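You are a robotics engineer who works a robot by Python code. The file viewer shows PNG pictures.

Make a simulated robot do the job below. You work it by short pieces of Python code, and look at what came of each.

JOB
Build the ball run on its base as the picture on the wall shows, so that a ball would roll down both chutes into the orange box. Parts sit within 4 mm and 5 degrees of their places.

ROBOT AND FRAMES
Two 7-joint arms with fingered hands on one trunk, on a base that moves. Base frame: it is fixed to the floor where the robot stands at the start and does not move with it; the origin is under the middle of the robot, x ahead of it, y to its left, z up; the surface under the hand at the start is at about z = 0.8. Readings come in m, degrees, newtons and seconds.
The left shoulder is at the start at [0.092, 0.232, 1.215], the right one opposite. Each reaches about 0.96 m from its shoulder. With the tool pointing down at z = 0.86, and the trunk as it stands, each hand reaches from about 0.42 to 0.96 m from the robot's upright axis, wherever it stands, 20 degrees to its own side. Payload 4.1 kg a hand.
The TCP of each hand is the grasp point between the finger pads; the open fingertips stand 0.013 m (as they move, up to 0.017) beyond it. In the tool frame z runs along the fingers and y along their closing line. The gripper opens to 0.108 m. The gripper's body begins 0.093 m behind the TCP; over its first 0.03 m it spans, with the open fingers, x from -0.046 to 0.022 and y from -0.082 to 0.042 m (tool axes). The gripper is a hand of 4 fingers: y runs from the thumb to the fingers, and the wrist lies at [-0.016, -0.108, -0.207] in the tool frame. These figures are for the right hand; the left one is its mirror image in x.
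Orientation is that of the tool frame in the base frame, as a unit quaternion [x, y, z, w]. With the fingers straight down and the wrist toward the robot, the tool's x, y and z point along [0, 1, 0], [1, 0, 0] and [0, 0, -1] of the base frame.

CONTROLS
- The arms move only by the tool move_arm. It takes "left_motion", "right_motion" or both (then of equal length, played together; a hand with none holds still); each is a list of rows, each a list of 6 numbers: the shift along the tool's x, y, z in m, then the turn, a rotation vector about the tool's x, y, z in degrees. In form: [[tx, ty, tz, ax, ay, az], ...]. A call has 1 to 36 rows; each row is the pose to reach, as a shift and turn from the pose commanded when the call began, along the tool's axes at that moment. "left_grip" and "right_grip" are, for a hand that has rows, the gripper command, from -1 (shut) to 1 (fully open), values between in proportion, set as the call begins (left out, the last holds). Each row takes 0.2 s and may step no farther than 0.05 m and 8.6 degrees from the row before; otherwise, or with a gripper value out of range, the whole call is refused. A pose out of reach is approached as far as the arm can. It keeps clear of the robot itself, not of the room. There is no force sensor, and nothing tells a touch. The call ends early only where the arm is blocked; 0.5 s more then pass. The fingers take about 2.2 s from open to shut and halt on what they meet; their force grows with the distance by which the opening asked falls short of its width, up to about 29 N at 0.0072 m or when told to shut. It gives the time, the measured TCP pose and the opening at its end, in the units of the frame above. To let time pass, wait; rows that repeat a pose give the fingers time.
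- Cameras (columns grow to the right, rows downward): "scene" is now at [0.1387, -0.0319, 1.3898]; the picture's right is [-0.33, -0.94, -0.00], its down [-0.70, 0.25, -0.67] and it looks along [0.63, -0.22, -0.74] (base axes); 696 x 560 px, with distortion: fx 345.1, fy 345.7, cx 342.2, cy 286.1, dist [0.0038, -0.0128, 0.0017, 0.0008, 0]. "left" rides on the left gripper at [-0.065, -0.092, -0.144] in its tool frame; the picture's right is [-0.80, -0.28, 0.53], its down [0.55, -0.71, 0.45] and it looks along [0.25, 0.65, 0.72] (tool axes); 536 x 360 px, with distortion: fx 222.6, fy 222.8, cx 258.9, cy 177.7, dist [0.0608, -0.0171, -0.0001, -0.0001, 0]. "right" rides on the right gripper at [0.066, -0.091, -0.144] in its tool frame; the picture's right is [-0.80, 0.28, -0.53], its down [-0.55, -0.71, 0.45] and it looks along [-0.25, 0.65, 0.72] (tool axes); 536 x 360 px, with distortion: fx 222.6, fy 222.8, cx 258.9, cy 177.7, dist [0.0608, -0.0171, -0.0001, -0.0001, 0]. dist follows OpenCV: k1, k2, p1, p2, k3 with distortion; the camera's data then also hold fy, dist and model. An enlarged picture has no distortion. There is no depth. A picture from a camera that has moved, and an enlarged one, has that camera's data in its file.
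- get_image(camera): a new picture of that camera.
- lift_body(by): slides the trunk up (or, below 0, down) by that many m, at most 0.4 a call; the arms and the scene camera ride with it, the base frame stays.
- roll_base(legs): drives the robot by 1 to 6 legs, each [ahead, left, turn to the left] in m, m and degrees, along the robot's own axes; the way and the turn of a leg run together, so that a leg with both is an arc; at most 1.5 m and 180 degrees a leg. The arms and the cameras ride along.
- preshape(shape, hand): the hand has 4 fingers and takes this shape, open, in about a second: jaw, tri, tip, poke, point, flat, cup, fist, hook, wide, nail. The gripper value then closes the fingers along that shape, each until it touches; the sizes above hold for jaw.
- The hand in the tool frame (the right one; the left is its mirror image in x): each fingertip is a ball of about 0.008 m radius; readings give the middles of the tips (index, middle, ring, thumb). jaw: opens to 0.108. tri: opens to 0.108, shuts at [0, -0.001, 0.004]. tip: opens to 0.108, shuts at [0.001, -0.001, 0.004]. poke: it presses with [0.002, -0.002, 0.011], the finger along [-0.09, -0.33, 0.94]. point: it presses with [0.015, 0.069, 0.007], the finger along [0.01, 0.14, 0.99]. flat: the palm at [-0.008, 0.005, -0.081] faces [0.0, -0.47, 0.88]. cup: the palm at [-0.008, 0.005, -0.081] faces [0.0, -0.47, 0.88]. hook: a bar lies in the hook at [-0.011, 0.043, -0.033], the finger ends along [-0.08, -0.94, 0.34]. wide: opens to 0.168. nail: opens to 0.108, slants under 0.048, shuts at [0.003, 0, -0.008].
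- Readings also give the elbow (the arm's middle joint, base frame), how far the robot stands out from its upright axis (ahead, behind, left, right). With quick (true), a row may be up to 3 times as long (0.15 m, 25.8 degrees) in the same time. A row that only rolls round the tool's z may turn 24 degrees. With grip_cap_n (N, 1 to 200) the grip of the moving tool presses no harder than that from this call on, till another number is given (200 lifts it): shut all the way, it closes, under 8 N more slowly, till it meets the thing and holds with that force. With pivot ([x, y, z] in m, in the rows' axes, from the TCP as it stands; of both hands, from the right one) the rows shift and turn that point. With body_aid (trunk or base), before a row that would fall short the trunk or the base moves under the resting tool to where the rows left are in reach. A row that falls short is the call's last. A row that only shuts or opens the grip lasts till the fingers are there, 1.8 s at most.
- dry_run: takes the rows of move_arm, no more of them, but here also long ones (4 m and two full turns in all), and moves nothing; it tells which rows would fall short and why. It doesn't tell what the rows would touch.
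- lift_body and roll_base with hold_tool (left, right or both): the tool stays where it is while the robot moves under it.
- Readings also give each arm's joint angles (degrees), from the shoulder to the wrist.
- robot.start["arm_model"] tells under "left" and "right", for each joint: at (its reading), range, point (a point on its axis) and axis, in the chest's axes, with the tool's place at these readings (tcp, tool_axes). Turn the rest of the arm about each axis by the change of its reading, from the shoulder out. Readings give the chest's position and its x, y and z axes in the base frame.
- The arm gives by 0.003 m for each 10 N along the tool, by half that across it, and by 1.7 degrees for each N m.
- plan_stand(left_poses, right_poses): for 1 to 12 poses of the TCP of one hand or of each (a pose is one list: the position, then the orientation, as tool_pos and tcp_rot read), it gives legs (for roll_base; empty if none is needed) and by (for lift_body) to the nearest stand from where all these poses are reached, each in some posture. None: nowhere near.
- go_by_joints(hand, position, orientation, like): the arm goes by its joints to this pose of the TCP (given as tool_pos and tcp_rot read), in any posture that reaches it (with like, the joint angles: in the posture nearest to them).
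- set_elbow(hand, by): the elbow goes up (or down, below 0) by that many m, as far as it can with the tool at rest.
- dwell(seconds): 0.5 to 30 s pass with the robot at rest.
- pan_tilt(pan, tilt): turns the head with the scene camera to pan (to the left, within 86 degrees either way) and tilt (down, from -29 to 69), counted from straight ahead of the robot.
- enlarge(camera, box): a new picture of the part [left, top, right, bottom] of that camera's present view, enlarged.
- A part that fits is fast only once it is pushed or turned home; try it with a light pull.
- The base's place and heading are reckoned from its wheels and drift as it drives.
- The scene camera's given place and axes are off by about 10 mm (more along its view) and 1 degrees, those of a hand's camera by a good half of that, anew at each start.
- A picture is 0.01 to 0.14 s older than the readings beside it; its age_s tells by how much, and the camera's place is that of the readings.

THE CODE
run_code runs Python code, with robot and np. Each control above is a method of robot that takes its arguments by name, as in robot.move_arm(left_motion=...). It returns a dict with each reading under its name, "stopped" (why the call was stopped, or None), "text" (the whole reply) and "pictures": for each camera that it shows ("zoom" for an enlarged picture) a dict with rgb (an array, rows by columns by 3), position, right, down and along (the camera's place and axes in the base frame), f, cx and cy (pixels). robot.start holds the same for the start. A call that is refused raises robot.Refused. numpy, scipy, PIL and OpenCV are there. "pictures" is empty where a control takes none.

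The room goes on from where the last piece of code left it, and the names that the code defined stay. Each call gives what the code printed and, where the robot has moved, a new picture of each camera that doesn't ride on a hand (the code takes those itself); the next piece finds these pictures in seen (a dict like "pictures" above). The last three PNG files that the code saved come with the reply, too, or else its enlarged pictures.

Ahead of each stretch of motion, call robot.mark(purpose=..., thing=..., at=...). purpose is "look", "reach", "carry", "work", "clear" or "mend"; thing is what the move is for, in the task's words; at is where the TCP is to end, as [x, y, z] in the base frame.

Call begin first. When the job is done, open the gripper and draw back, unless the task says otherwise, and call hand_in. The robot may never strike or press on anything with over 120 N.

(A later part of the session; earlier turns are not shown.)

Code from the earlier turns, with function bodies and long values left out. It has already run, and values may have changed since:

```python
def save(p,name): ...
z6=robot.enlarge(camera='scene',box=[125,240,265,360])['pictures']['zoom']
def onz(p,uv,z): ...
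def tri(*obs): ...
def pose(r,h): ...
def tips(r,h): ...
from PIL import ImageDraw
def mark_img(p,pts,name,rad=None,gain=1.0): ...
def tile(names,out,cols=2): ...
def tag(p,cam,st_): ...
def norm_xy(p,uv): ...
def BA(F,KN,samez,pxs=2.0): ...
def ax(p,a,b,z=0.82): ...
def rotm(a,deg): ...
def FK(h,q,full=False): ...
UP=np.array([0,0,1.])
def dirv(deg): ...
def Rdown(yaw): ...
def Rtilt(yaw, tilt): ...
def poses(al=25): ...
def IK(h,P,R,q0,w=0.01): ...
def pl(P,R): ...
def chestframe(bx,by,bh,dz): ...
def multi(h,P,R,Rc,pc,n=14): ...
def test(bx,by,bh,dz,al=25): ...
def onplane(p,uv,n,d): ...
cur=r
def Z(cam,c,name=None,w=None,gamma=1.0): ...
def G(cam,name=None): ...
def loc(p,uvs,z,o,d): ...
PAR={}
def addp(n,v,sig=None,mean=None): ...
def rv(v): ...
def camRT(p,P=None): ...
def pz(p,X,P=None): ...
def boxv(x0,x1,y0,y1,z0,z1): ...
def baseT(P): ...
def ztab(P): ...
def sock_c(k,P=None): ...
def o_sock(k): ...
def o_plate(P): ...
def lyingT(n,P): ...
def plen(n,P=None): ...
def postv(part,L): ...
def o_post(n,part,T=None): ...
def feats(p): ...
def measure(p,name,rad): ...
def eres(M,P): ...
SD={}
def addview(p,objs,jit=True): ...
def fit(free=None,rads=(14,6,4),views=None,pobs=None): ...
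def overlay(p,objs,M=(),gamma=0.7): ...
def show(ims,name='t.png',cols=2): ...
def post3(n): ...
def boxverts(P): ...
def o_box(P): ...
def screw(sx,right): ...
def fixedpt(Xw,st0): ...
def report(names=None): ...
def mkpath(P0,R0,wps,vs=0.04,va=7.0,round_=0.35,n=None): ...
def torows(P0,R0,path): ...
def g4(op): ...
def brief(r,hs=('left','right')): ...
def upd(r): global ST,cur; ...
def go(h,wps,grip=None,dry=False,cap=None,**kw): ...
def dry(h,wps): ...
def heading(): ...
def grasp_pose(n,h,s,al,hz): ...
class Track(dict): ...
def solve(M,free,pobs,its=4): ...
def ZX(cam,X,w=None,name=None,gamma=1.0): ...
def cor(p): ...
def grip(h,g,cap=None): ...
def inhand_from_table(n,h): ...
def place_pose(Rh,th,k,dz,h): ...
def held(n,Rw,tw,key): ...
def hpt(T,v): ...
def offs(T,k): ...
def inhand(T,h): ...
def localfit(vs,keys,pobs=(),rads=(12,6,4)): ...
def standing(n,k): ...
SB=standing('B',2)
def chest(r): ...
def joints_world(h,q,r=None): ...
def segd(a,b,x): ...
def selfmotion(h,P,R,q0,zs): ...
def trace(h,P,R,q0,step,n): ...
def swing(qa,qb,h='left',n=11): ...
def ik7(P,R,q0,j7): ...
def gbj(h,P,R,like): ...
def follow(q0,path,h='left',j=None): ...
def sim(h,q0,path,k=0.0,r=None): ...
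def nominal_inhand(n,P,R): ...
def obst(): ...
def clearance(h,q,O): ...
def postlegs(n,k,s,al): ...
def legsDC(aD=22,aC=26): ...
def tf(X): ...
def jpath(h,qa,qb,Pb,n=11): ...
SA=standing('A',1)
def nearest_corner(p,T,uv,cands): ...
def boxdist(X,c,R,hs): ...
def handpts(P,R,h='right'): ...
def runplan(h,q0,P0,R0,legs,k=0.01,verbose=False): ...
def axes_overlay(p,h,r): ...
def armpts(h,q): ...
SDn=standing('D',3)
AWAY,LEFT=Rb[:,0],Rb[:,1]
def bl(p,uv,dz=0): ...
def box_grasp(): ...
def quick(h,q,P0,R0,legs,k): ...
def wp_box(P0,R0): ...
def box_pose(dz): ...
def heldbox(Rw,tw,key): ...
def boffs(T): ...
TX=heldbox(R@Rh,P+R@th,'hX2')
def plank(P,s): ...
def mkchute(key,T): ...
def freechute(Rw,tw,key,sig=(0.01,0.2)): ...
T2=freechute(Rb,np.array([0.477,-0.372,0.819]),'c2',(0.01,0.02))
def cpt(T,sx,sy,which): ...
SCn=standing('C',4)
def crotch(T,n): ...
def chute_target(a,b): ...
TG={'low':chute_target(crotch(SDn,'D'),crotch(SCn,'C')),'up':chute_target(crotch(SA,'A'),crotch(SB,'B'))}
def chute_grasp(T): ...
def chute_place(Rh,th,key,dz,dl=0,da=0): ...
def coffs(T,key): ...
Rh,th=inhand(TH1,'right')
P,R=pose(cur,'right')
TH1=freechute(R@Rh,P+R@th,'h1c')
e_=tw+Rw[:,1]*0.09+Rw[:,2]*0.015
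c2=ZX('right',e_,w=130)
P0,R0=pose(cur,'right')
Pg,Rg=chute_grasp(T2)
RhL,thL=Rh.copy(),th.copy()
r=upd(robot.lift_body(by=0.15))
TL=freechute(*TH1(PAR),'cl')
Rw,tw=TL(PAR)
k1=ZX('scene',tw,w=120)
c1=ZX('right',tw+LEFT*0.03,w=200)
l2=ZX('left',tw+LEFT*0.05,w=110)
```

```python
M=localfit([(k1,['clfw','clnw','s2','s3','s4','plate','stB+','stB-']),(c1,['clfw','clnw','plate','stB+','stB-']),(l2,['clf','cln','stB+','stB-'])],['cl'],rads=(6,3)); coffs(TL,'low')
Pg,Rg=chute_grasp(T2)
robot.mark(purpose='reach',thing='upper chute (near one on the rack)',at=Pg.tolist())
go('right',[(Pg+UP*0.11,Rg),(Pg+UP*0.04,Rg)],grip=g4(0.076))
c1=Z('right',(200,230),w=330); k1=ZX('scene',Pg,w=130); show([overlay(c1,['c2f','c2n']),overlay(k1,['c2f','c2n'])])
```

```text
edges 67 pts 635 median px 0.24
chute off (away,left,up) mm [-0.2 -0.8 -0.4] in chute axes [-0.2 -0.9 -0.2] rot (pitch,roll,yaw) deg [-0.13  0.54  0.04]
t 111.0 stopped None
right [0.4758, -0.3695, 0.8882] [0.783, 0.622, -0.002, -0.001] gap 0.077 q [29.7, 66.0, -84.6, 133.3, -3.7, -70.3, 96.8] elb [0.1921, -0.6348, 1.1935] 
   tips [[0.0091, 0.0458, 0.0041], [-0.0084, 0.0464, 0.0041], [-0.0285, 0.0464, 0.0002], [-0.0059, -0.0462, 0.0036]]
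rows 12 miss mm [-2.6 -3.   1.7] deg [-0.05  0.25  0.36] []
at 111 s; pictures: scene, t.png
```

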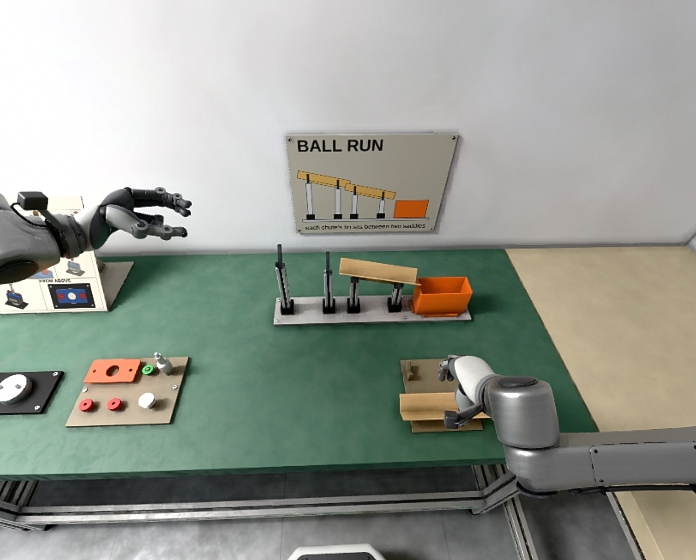

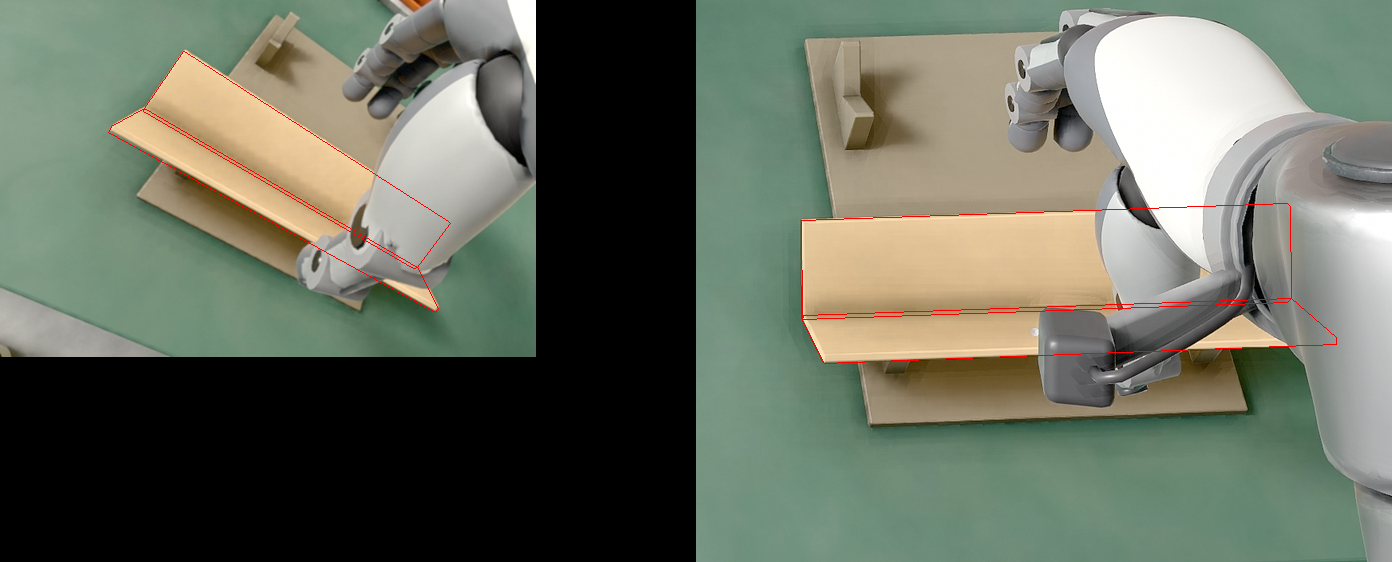

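```python
go('right',[(Pg-UP*0.0007,Rg)],vs=0.02)
grip('right',-1,cap=10)
if 0.03<cur['right_finger_gap']<0.06:
    P0,R0=pose(cur,'right'); Rh,th=RhL,thL
    robot.mark(purpose='carry',thing='upper chute to saddles 1 and 2',at=chute_place(Rh,th,'up',0)[0].tolist())
    go('right',[(P0+UP*0.075,R0),chute_place(Rh,th,'up',0.058,-0.005,-0.075)],vs=0.035)
    P,R=pose(cur,'right'); TH2=freechute(R@Rh,P+R@th,'h2')
    Rw,tw=TH2(PAR); e_=tw+Rw[:,1]*0.09+Rw[:,2]*0.015
    c1=Z('right',(215,220),w=330); c2=ZX('right',e_,w=130); k1=ZX('scene',tw,w=150); l1=ZX('left',tw,w=200)
    show([overlay(c1,['h2f','h2n']),overlay(c2,['h2f','h2n']),overlay(l1,['h2f','h2n'])],'t2.png'); show([overlay(k1,['h2f','h2n'])])
```

```text
t 112.2 stopped None
right [0.4791, -0.3659, 0.8471] [0.786, 0.618, -0.001, 0.002] gap 0.077 q [27.3, 62.1, -85.3, 126.4, -7.5, -67.6, 98.3] elb [0.1922, -0.6207, 1.1675] 
   tips [[0.0091, 0.0458, 0.0041], [-0.0084, 0.0464, 0.0041], [-0.0285, 0.0464, 0.0002], [-0.0059, -0.0462, 0.0036]]
rows 4 miss mm [0.7 0.6 1.3] deg [-0.25 -0.05 -0.22] []
t 113.7 stopped None
right [0.4792, -0.3664, 0.8465] [0.786, 0.618, -0.001, 0.003] gap 0.0491 q [27.2, 62.0, -85.3, 126.3, -7.6, -67.6, 98.3] elb [0.191, -0.6211, 1.1683] 
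   tips [[0.0088, 0.0303, 0.004], [-0.01, 0.0294, 0.0054], [-0.0282, 0.0334, -0.0007], [-0.0047, -0.0369, 0.0024]]
t 117.9 stopped None
right [0.7492, -0.1331, 1.0568] [0.774, 0.612, 0.055, -0.152] gap 0.0399 q [66.9, 31.7, -68.9, 104.7, 46.8, -75.2, 91.0] elb [0.4617, -0.467, 1.2394] 
   tips [[0.0083, 0.025, 0.004], [-0.0084, 0.0232, 0.0043], [-0.0264, 0.0264, 0.0002], [-0.0038, -0.0303, 0.0027]]
rows 15 miss mm [-1.9  0.7  0.6] deg [0.31 0.09 0.16] []
at 118 s; pictures: scene, t2.png, t.png
```

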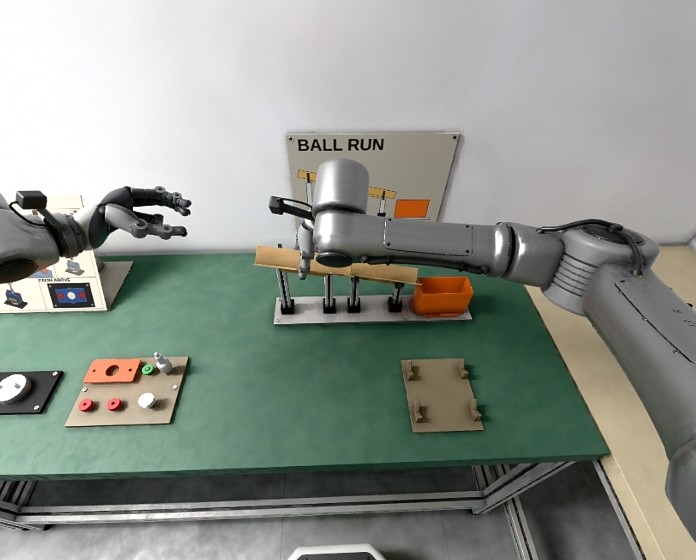

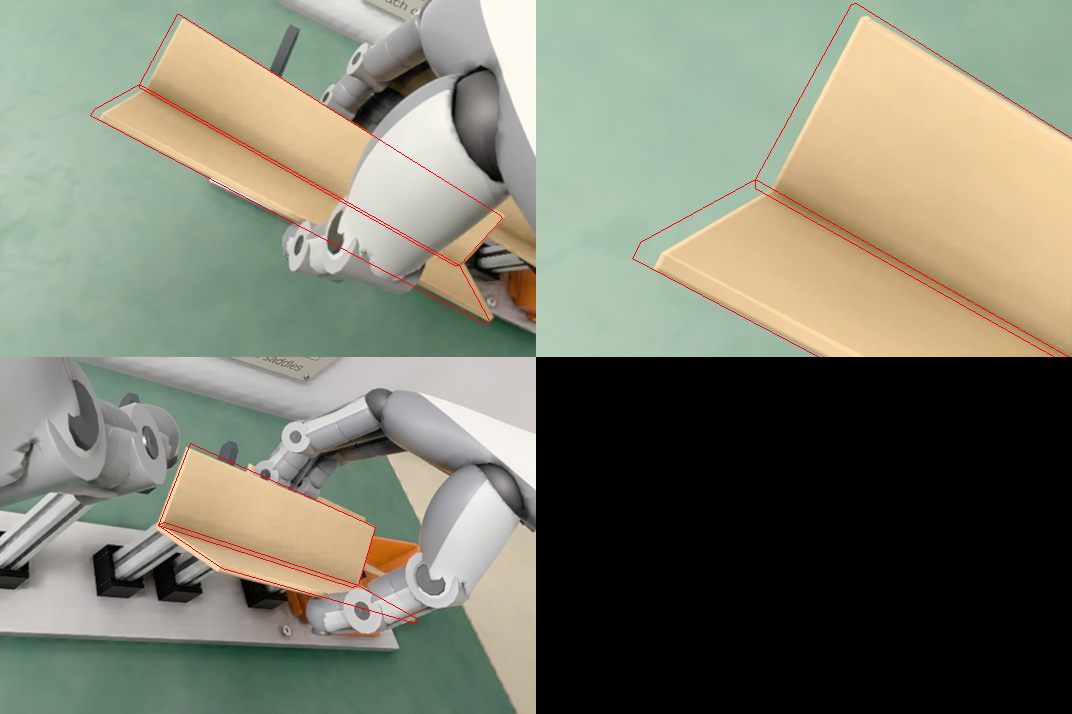

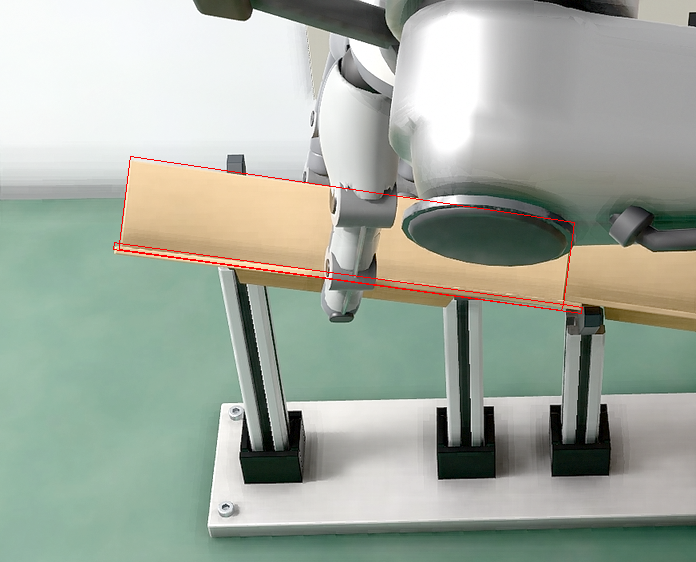

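```python
po=[(k1,(131,159),1,1,'top'),(k1,(114,250),-1,1,'top'),(c2,(329,17),1,1,'top'),(c2,(127,254),-1,1,'top'),(c2,(238,190),1,1,'in'),(l1,(193,91),1,1,'top'),(l1,(159,169),1,1,'apex')]
po=[(p,np.array(uv,float),cpt(TH2,sx,sy,w),0.001) for p,uv,sx,sy,w in po]
solve([],['h2'],po); coffs(TH2,'up')
M=localfit([(k1,['h2fw','h2nw','s1','s2','s3','plate']),(c1,['h2fw','h2nw','stA+','stA-']),(c2,['h2fw','h2nw']),(l1,['h2fw','h2nw','s2','s3','plate'])],['h2'],po,rads=(8,4,3)); coffs(TH2,'up'); print(SD['h2'])
show([overlay(c1,['h2f','h2n'],M),overlay(c2,['h2f','h2n'],M),overlay(l1,['h2f','h2n'],M)],'t2.png')
Rh,th=inhand(TH2,'right'); P0,R0=pose(cur,'right')
wps=[chute_place(Rh,th,'up',0.055,0.002),chute_place(Rh,th,'up',0.012)]
print(quick('right',cur['right_joint angles'],P0,R0,[('a',wps),('b',[chute_place(Rh,th,'up',0)])],0.01))
```

```text
chute off (away,left,up) mm [-76.2  -8.3  60.5] in chute axes [-76.2   5.1  60.9] rot (pitch,roll,yaw) deg [-3.13 -1.69 -0.26]
edges 48 pts 489 median px 0.2
chute off (away,left,up) mm [-75.4  -5.   56.7] in chute axes [-75.4   7.5  56.5] rot (pitch,roll,yaw) deg [-0.72  0.02  0.48]
[0.0003 0.0002 0.0003 0.0028 0.0051 0.002 ]
[(array([ 66.,  25., -68.,  84.,  48., -65.,  80.]), np.float64(0.0)), (array([ 65.,  24., -68.,  83.,  47., -65.,  79.]), np.float64(0.0))]
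at 118 s; pictures: t2.png
```

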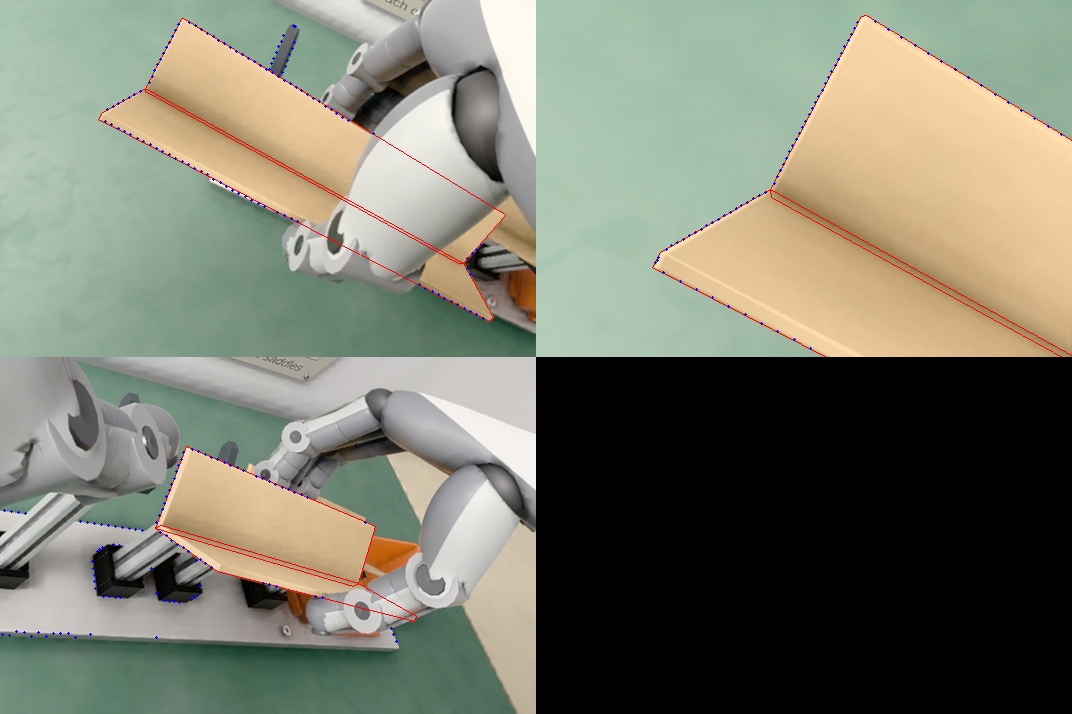

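```python
go('right',wps,vs=0.025,va=4,round_=0.25)
P,R=pose(cur,'right'); TH2=freechute(R@Rh,P+R@th,'h2b'); coffs(TH2,'up')
def look2(key,T):
    Rw,tw=T(PAR); e_=tw+Rw[:,1]*0.09+Rw[:,2]*0.015
    c1=Z('right',(215,220),w=330); c2=ZX('right',e_,w=130); k1=ZX('scene',tw-UP*0.04-LEFT*0.02,w=135); l1=ZX('left',tw-UP*0.04,w=170)
    o=[key+'fw',key+'nw']
    M=localfit([(k1,o+['s1','s2','s3','plate']),(c1,o+['plate']),(c2,o),(l1,o+['s2','s3','plate'])],[key],rads=(12,5,3)); coffs(T,'up')
    return c1,c2,k1,l1,M
c1,c2,k1,l1,M=look2('h2b',TH2)
show([overlay(c1,['h2bf','h2bn'],M),overlay(l1,['h2bf','h2bn'],M)],'t2.png'); show([overlay(k1,['h2bf','h2bn'],M)])
```

```text
t 119.6 stopped None
right [0.8253, -0.1459, 1.0112] [0.775, 0.61, 0.059, -0.158] gap 0.0399 q [67.4, 25.7, -70.0, 85.0, 48.8, -64.6, 81.3] elb [0.4748, -0.4303, 1.2268] 
   tips [[0.0083, 0.025, 0.004], [-0.0084, 0.0232, 0.0043], [-0.0264, 0.0264, 0.0002], [-0.0038, -0.0303, 0.0027]]
rows 6 miss mm [ 1.6  0.2 -0.9] deg [0.09 0.19 0.2 ] []
chute off (away,left,up) mm [ 1.4  0.6 11.1] in chute axes [ 1.4  3.  10.7] rot (pitch,roll,yaw) deg [0.04 0.24 0.15]
edges 47 pts 508 median px 0.24
chute off (away,left,up) mm [ 0.5  0.4 11.8] in chute axes [ 0.5  3.  11.4] rot (pitch,roll,yaw) deg [0.71 1.23 0.55]
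at 120 s; pictures: scene, t2.png, t.png
```

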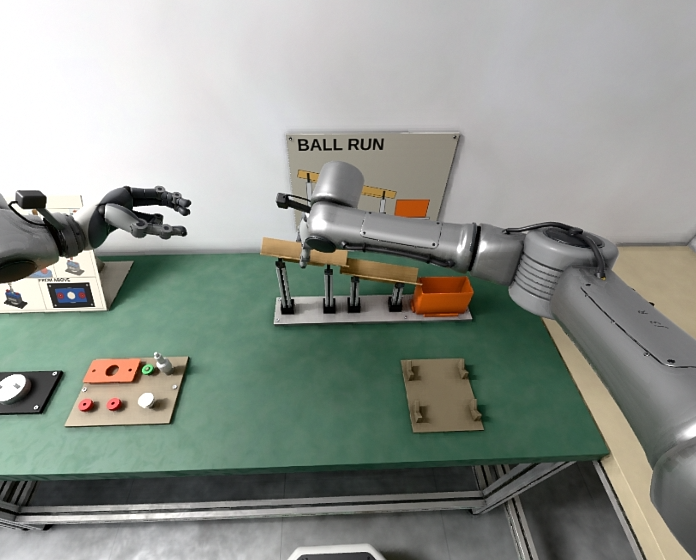

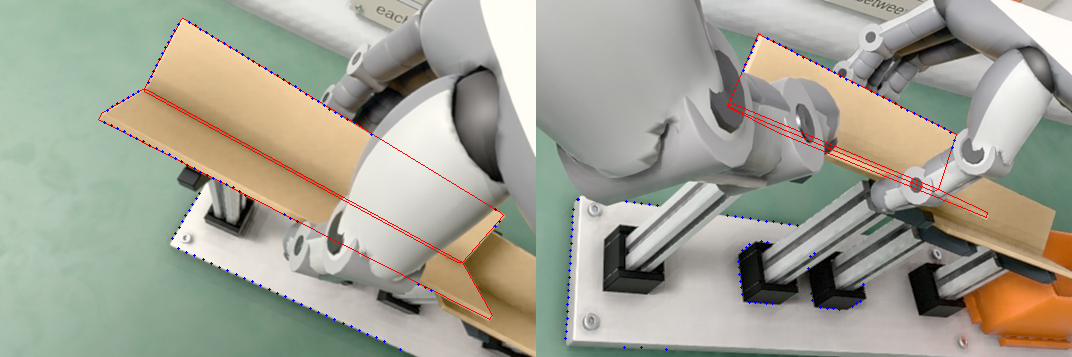

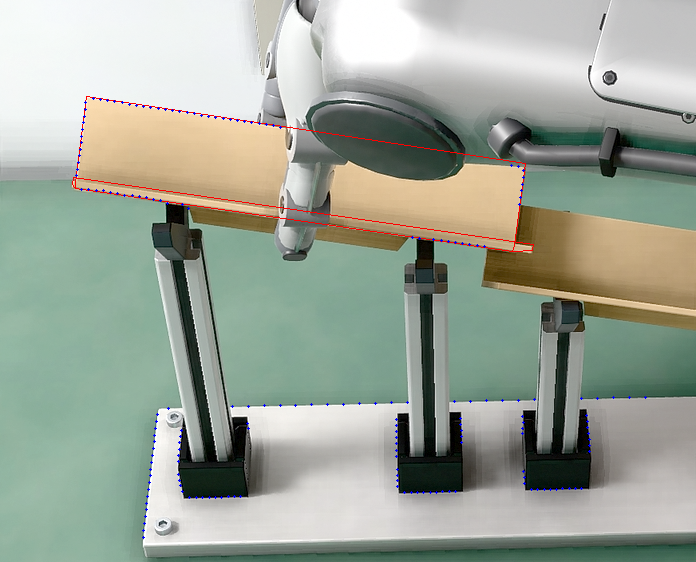

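```python
Rh,th=inhand(TH2,'right')
go('right',[chute_place(Rh,th,'up',-0.0005,0.0003)],vs=0.005,va=0.8)
P,R=pose(cur,'right'); TH2=freechute(R@Rh,P+R@th,'h2c'); coffs(TH2,'up')
c1,c2,k1,l1,M=look2('h2c',TH2)
show([overlay(k1,[]),overlay(c1,[])])
```

```text
t 120.9 stopped None
right [0.8244, -0.1459, 0.9995] [0.78, 0.606, 0.064, -0.146] gap 0.0398 q [66.3, 25.1, -70.7, 84.8, 45.7, -64.3, 83.1] elb [0.4714, -0.4264, 1.217] 
   tips [[0.0083, 0.025, 0.004], [-0.0084, 0.0232, 0.0043], [-0.0264, 0.0264, 0.0002], [-0.0038, -0.0303, 0.0027]]
rows 4 miss mm [-0.1 -0.4  0.7] deg [ 0.16 -0.29 -0.07] []
chute off (away,left,up) mm [ 0.1 -0.   0.2] in chute axes [0.1 0.  0.2] rot (pitch,roll,yaw) deg [ 0.22 -0.25 -0.01]
edges 47 pts 517 median px 0.2
chute off (away,left,up) mm [ 0.4  0.3 -0.4] in chute axes [ 0.4  0.2 -0.4] rot (pitch,roll,yaw) deg [ 0.4  -0.78 -0.3 ]
at 121 s; pictures: scene, t.png
```

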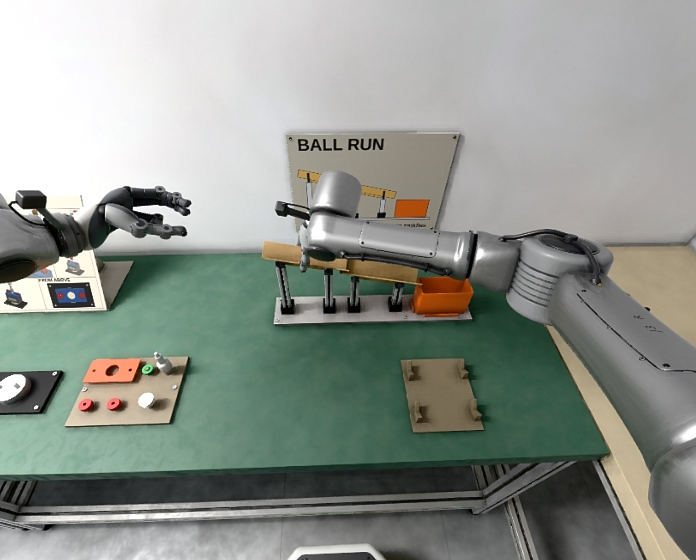

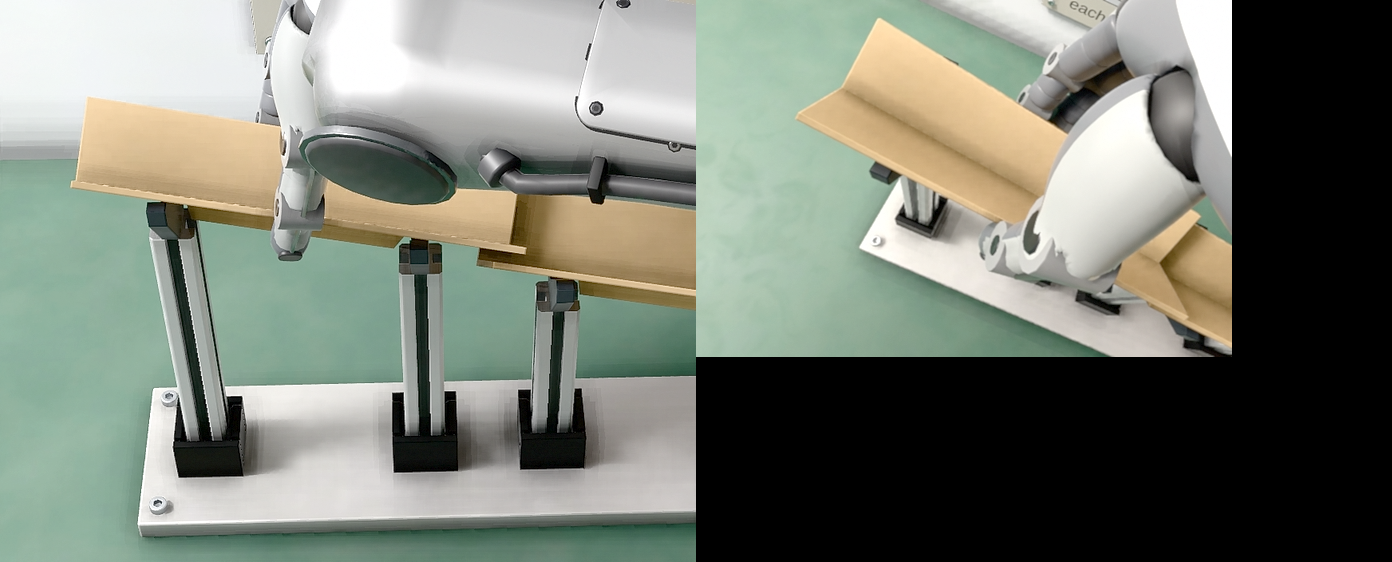

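```python
P0,R0=pose(cur,'right'); Pk=P0+UP*0.15-AWAY*0.12-LEFT*0.20
robot.mark(purpose='clear',thing='upper chute',at=Pk.tolist())
grip('right',g4(0.082))
P0,R0=pose(cur,'right'); wps=[(P0+UP*0.10,R0),(Pk,Rdown(heading()))]
print(quick('right',cur['right_joint angles'],P0,R0,[('a',wps)],0.01))
go('right',wps,grip=1,cap=200)
TU=freechute(*TH2(PAR),'cu'); TXf=heldbox(*TX(PAR),'bf')
k1=Z('scene',(318,282),w=135); k2=Z('scene',(412,288),w=135); k3=Z('scene',(367,280),w=235)
save(k3,'final.png')
show([overlay(k1,['cuf','cun','clf','cln']+post3('stA')+post3('stB')),overlay(k2,['clf','cln','bf']+post3('stC')+post3('stD'))])
Rp_=G('right'); Lp=G('left'); show([overlay(Lp,[],gamma=1),overlay(Rp_,[],gamma=1)],'t2.png')
```

```text
t 122.6 stopped None
right [0.824, -0.1455, 0.999] [0.78, 0.606, 0.064, -0.146] gap 0.0816 q [66.2, 25.1, -70.8, 85.0, 45.5, -64.4, 83.3] elb [0.4714, -0.4281, 1.2163] 
   tips [[0.0095, 0.0481, 0.0034], [-0.0099, 0.0482, 0.0037], [-0.0282, 0.0487, 0.0004], [-0.0062, -0.0489, 0.0031]]
[(array([ 65.,  57., -62., 130.,  47., -90.,  84.]), np.float64(0.0))]
t 125.1 stopped None
right [0.6595, -0.3121, 1.1502] [0.787, 0.617, 0.0, 0.002] gap 0.102 q [68.2, 57.9, -66.1, 131.3, 47.3, -88.3, 87.0] elb [0.3671, -0.5919, 1.3184] 
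   tips [[0.0094, 0.0614, 0.0032], [-0.0106, 0.0619, 0.0039], [-0.0287, 0.062, -0.0009], [-0.0071, -0.0608, 0.0019]]
rows 10 miss mm [-1.4  0.1  0.7] deg [-0.18 -0.14 -0.27] []
at 125 s; pictures: scene, final.png, t.png, t2.png
```

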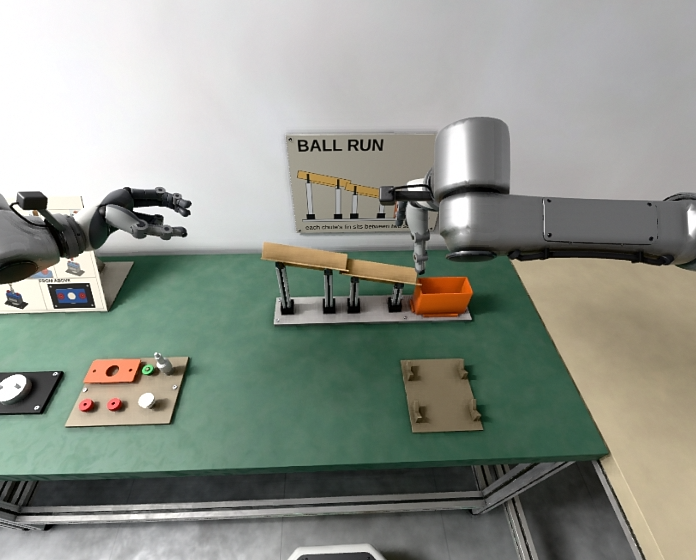

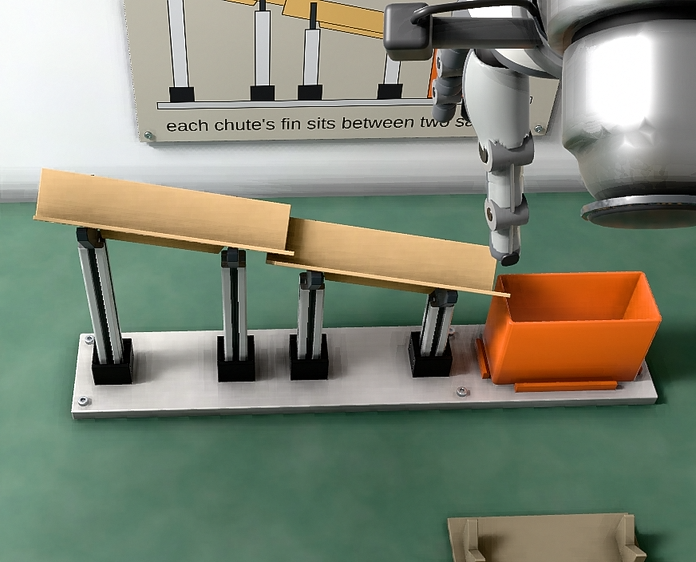

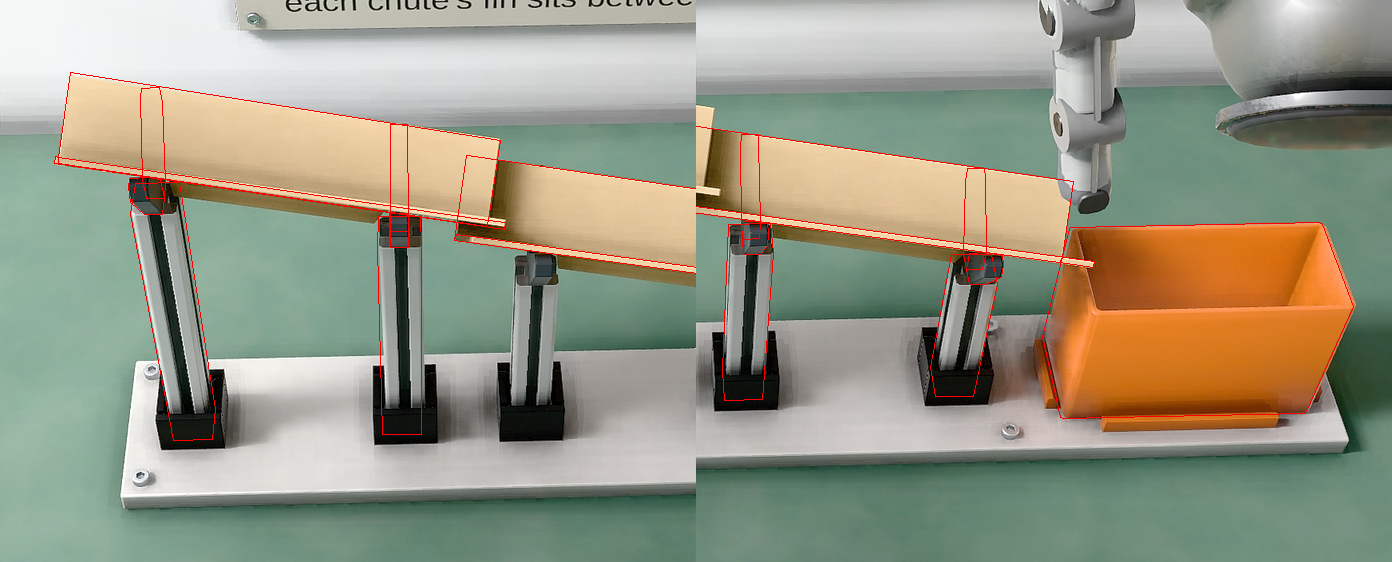

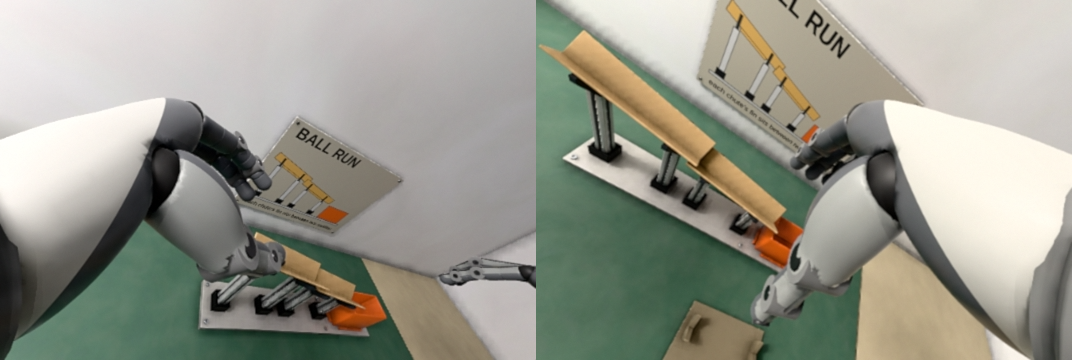

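```python
r1=Z('right',(80,90),w=200); r2=Z('right',(195,200),w=160); l1=Z('left',(275,290),w=160); l2=Z('left',(345,300),w=100)
ch=['cufw','cunw','clfw','clnw']
M=localfit([(k1,ch+['s1','s2','s3','plate']),(k2,['clfw','clnw','bf','s3','s4','plate']),(r1,ch+['s1','s2','plate']),(r2,ch+['bf','s3','s4','plate']),(l1,ch+['s1','s2','s3','plate']),(l2,['clfw','clnw','bf','s4','plate'])],['cu','cl','bf'],rads=(6,3))
def nomc(k,n): return sock_c(k)+UP*(plen(n)+0.012+0.0007)
TG['up']=chute_target(nomc(1,'A'),nomc(2,'B')); TG['low']=chute_target(nomc(3,'D'),nomc(4,'C'))
coffs(TU,'up'); coffs(TL,'low'); boffs(TXf)
for T,k in ((SA,1),(SB,2),(SDn,3),(SCn,4)): offs(T,k)
kit=Z('scene',(135,388),w=150); im=overlay(kit,[],gamma=1); d=ImageDraw.Draw(im)
for uv,z in (((45,148),0.8909),((15,255),0.835),((20,368),0.845)):
    u,v=pz(kit,onz(cor(z6),uv,z))[0]; d.ellipse([u-4,v-4,u+4,v+4],outline=(0,0,255))
show([overlay(r1,post3('stA')+post3('stB'),gamma=0.8),overlay(r2,['bf']+post3('stC')+post3('stD'),gamma=0.8),overlay(l1,['stA','stB','stD','stC'],gamma=0.8),overlay(l2,['bf'],gamma=0.8)],'t2.png'); im.save('t.png')
```

```text
edges 111 pts 1197 median px 0.2
chute off (away,left,up) mm [ 0.5  0.6 -0.1] in chute axes [ 0.5  0.6 -0.3] rot (pitch,roll,yaw) deg [ 0.07  0.08 -0.2 ]
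chute off (away,left,up) mm [ 0.  -0.9 -0.4] in chute axes [ 0.  -1.  -0.2] rot (pitch,roll,yaw) deg [-0.1   0.05 -0.11]
box off mm [ 1.1 -0.9 -0.1] deg [-0.4   0.11 -0.18]
foot (away,left,up) mm [-0.7 -0.1  0.7] lean away/left deg [0.28 0.07] twist -0.23
foot (away,left,up) mm [-0.1  1.7  0.5] lean away/left deg [ 0.1  -0.68] twist -0.5
foot (away,left,up) mm [0.2 0.8 0.8] lean away/left deg [-0.03 -0.18] twist 0.26
foot (away,left,up) mm [-0.9  0.3  0.5] lean away/left deg [ 0.53 -0.39] twist -0.46
at 125 s; pictures: t2.png, t.png
```

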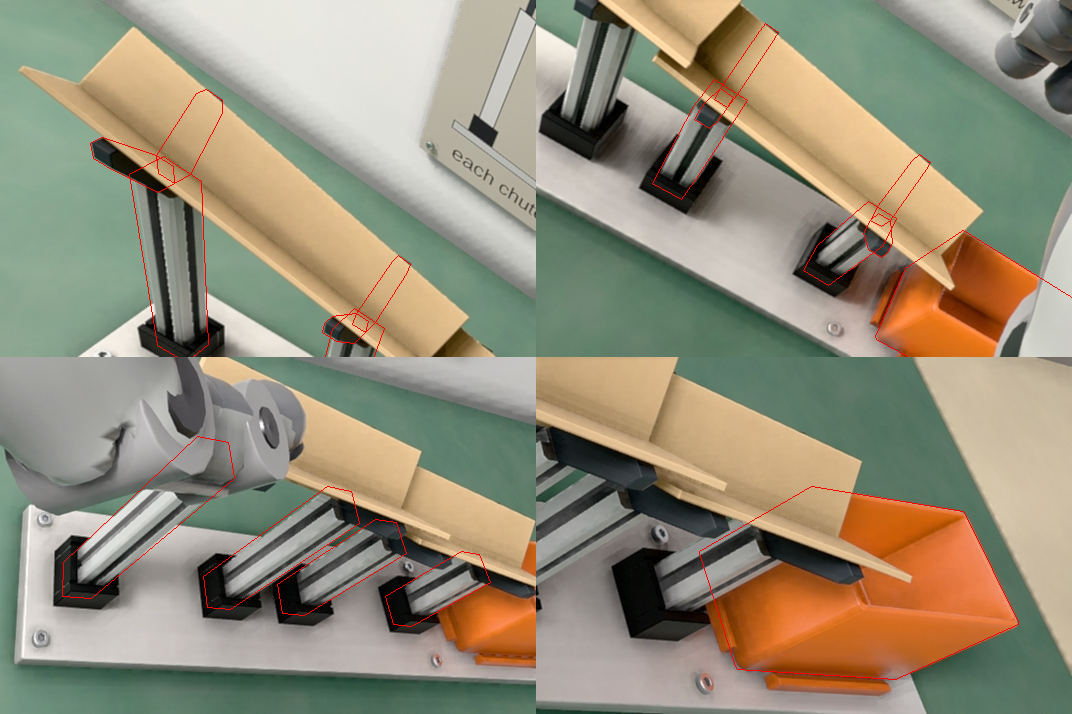

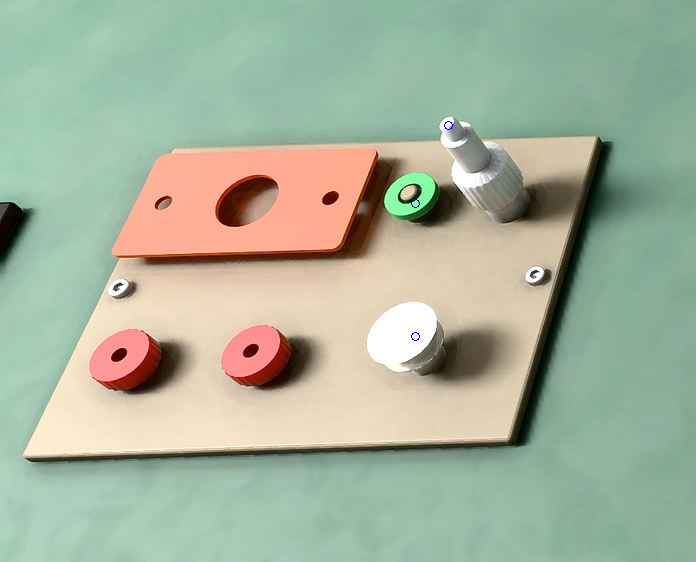

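Request:
hand_in()

```text
Handed in.
```

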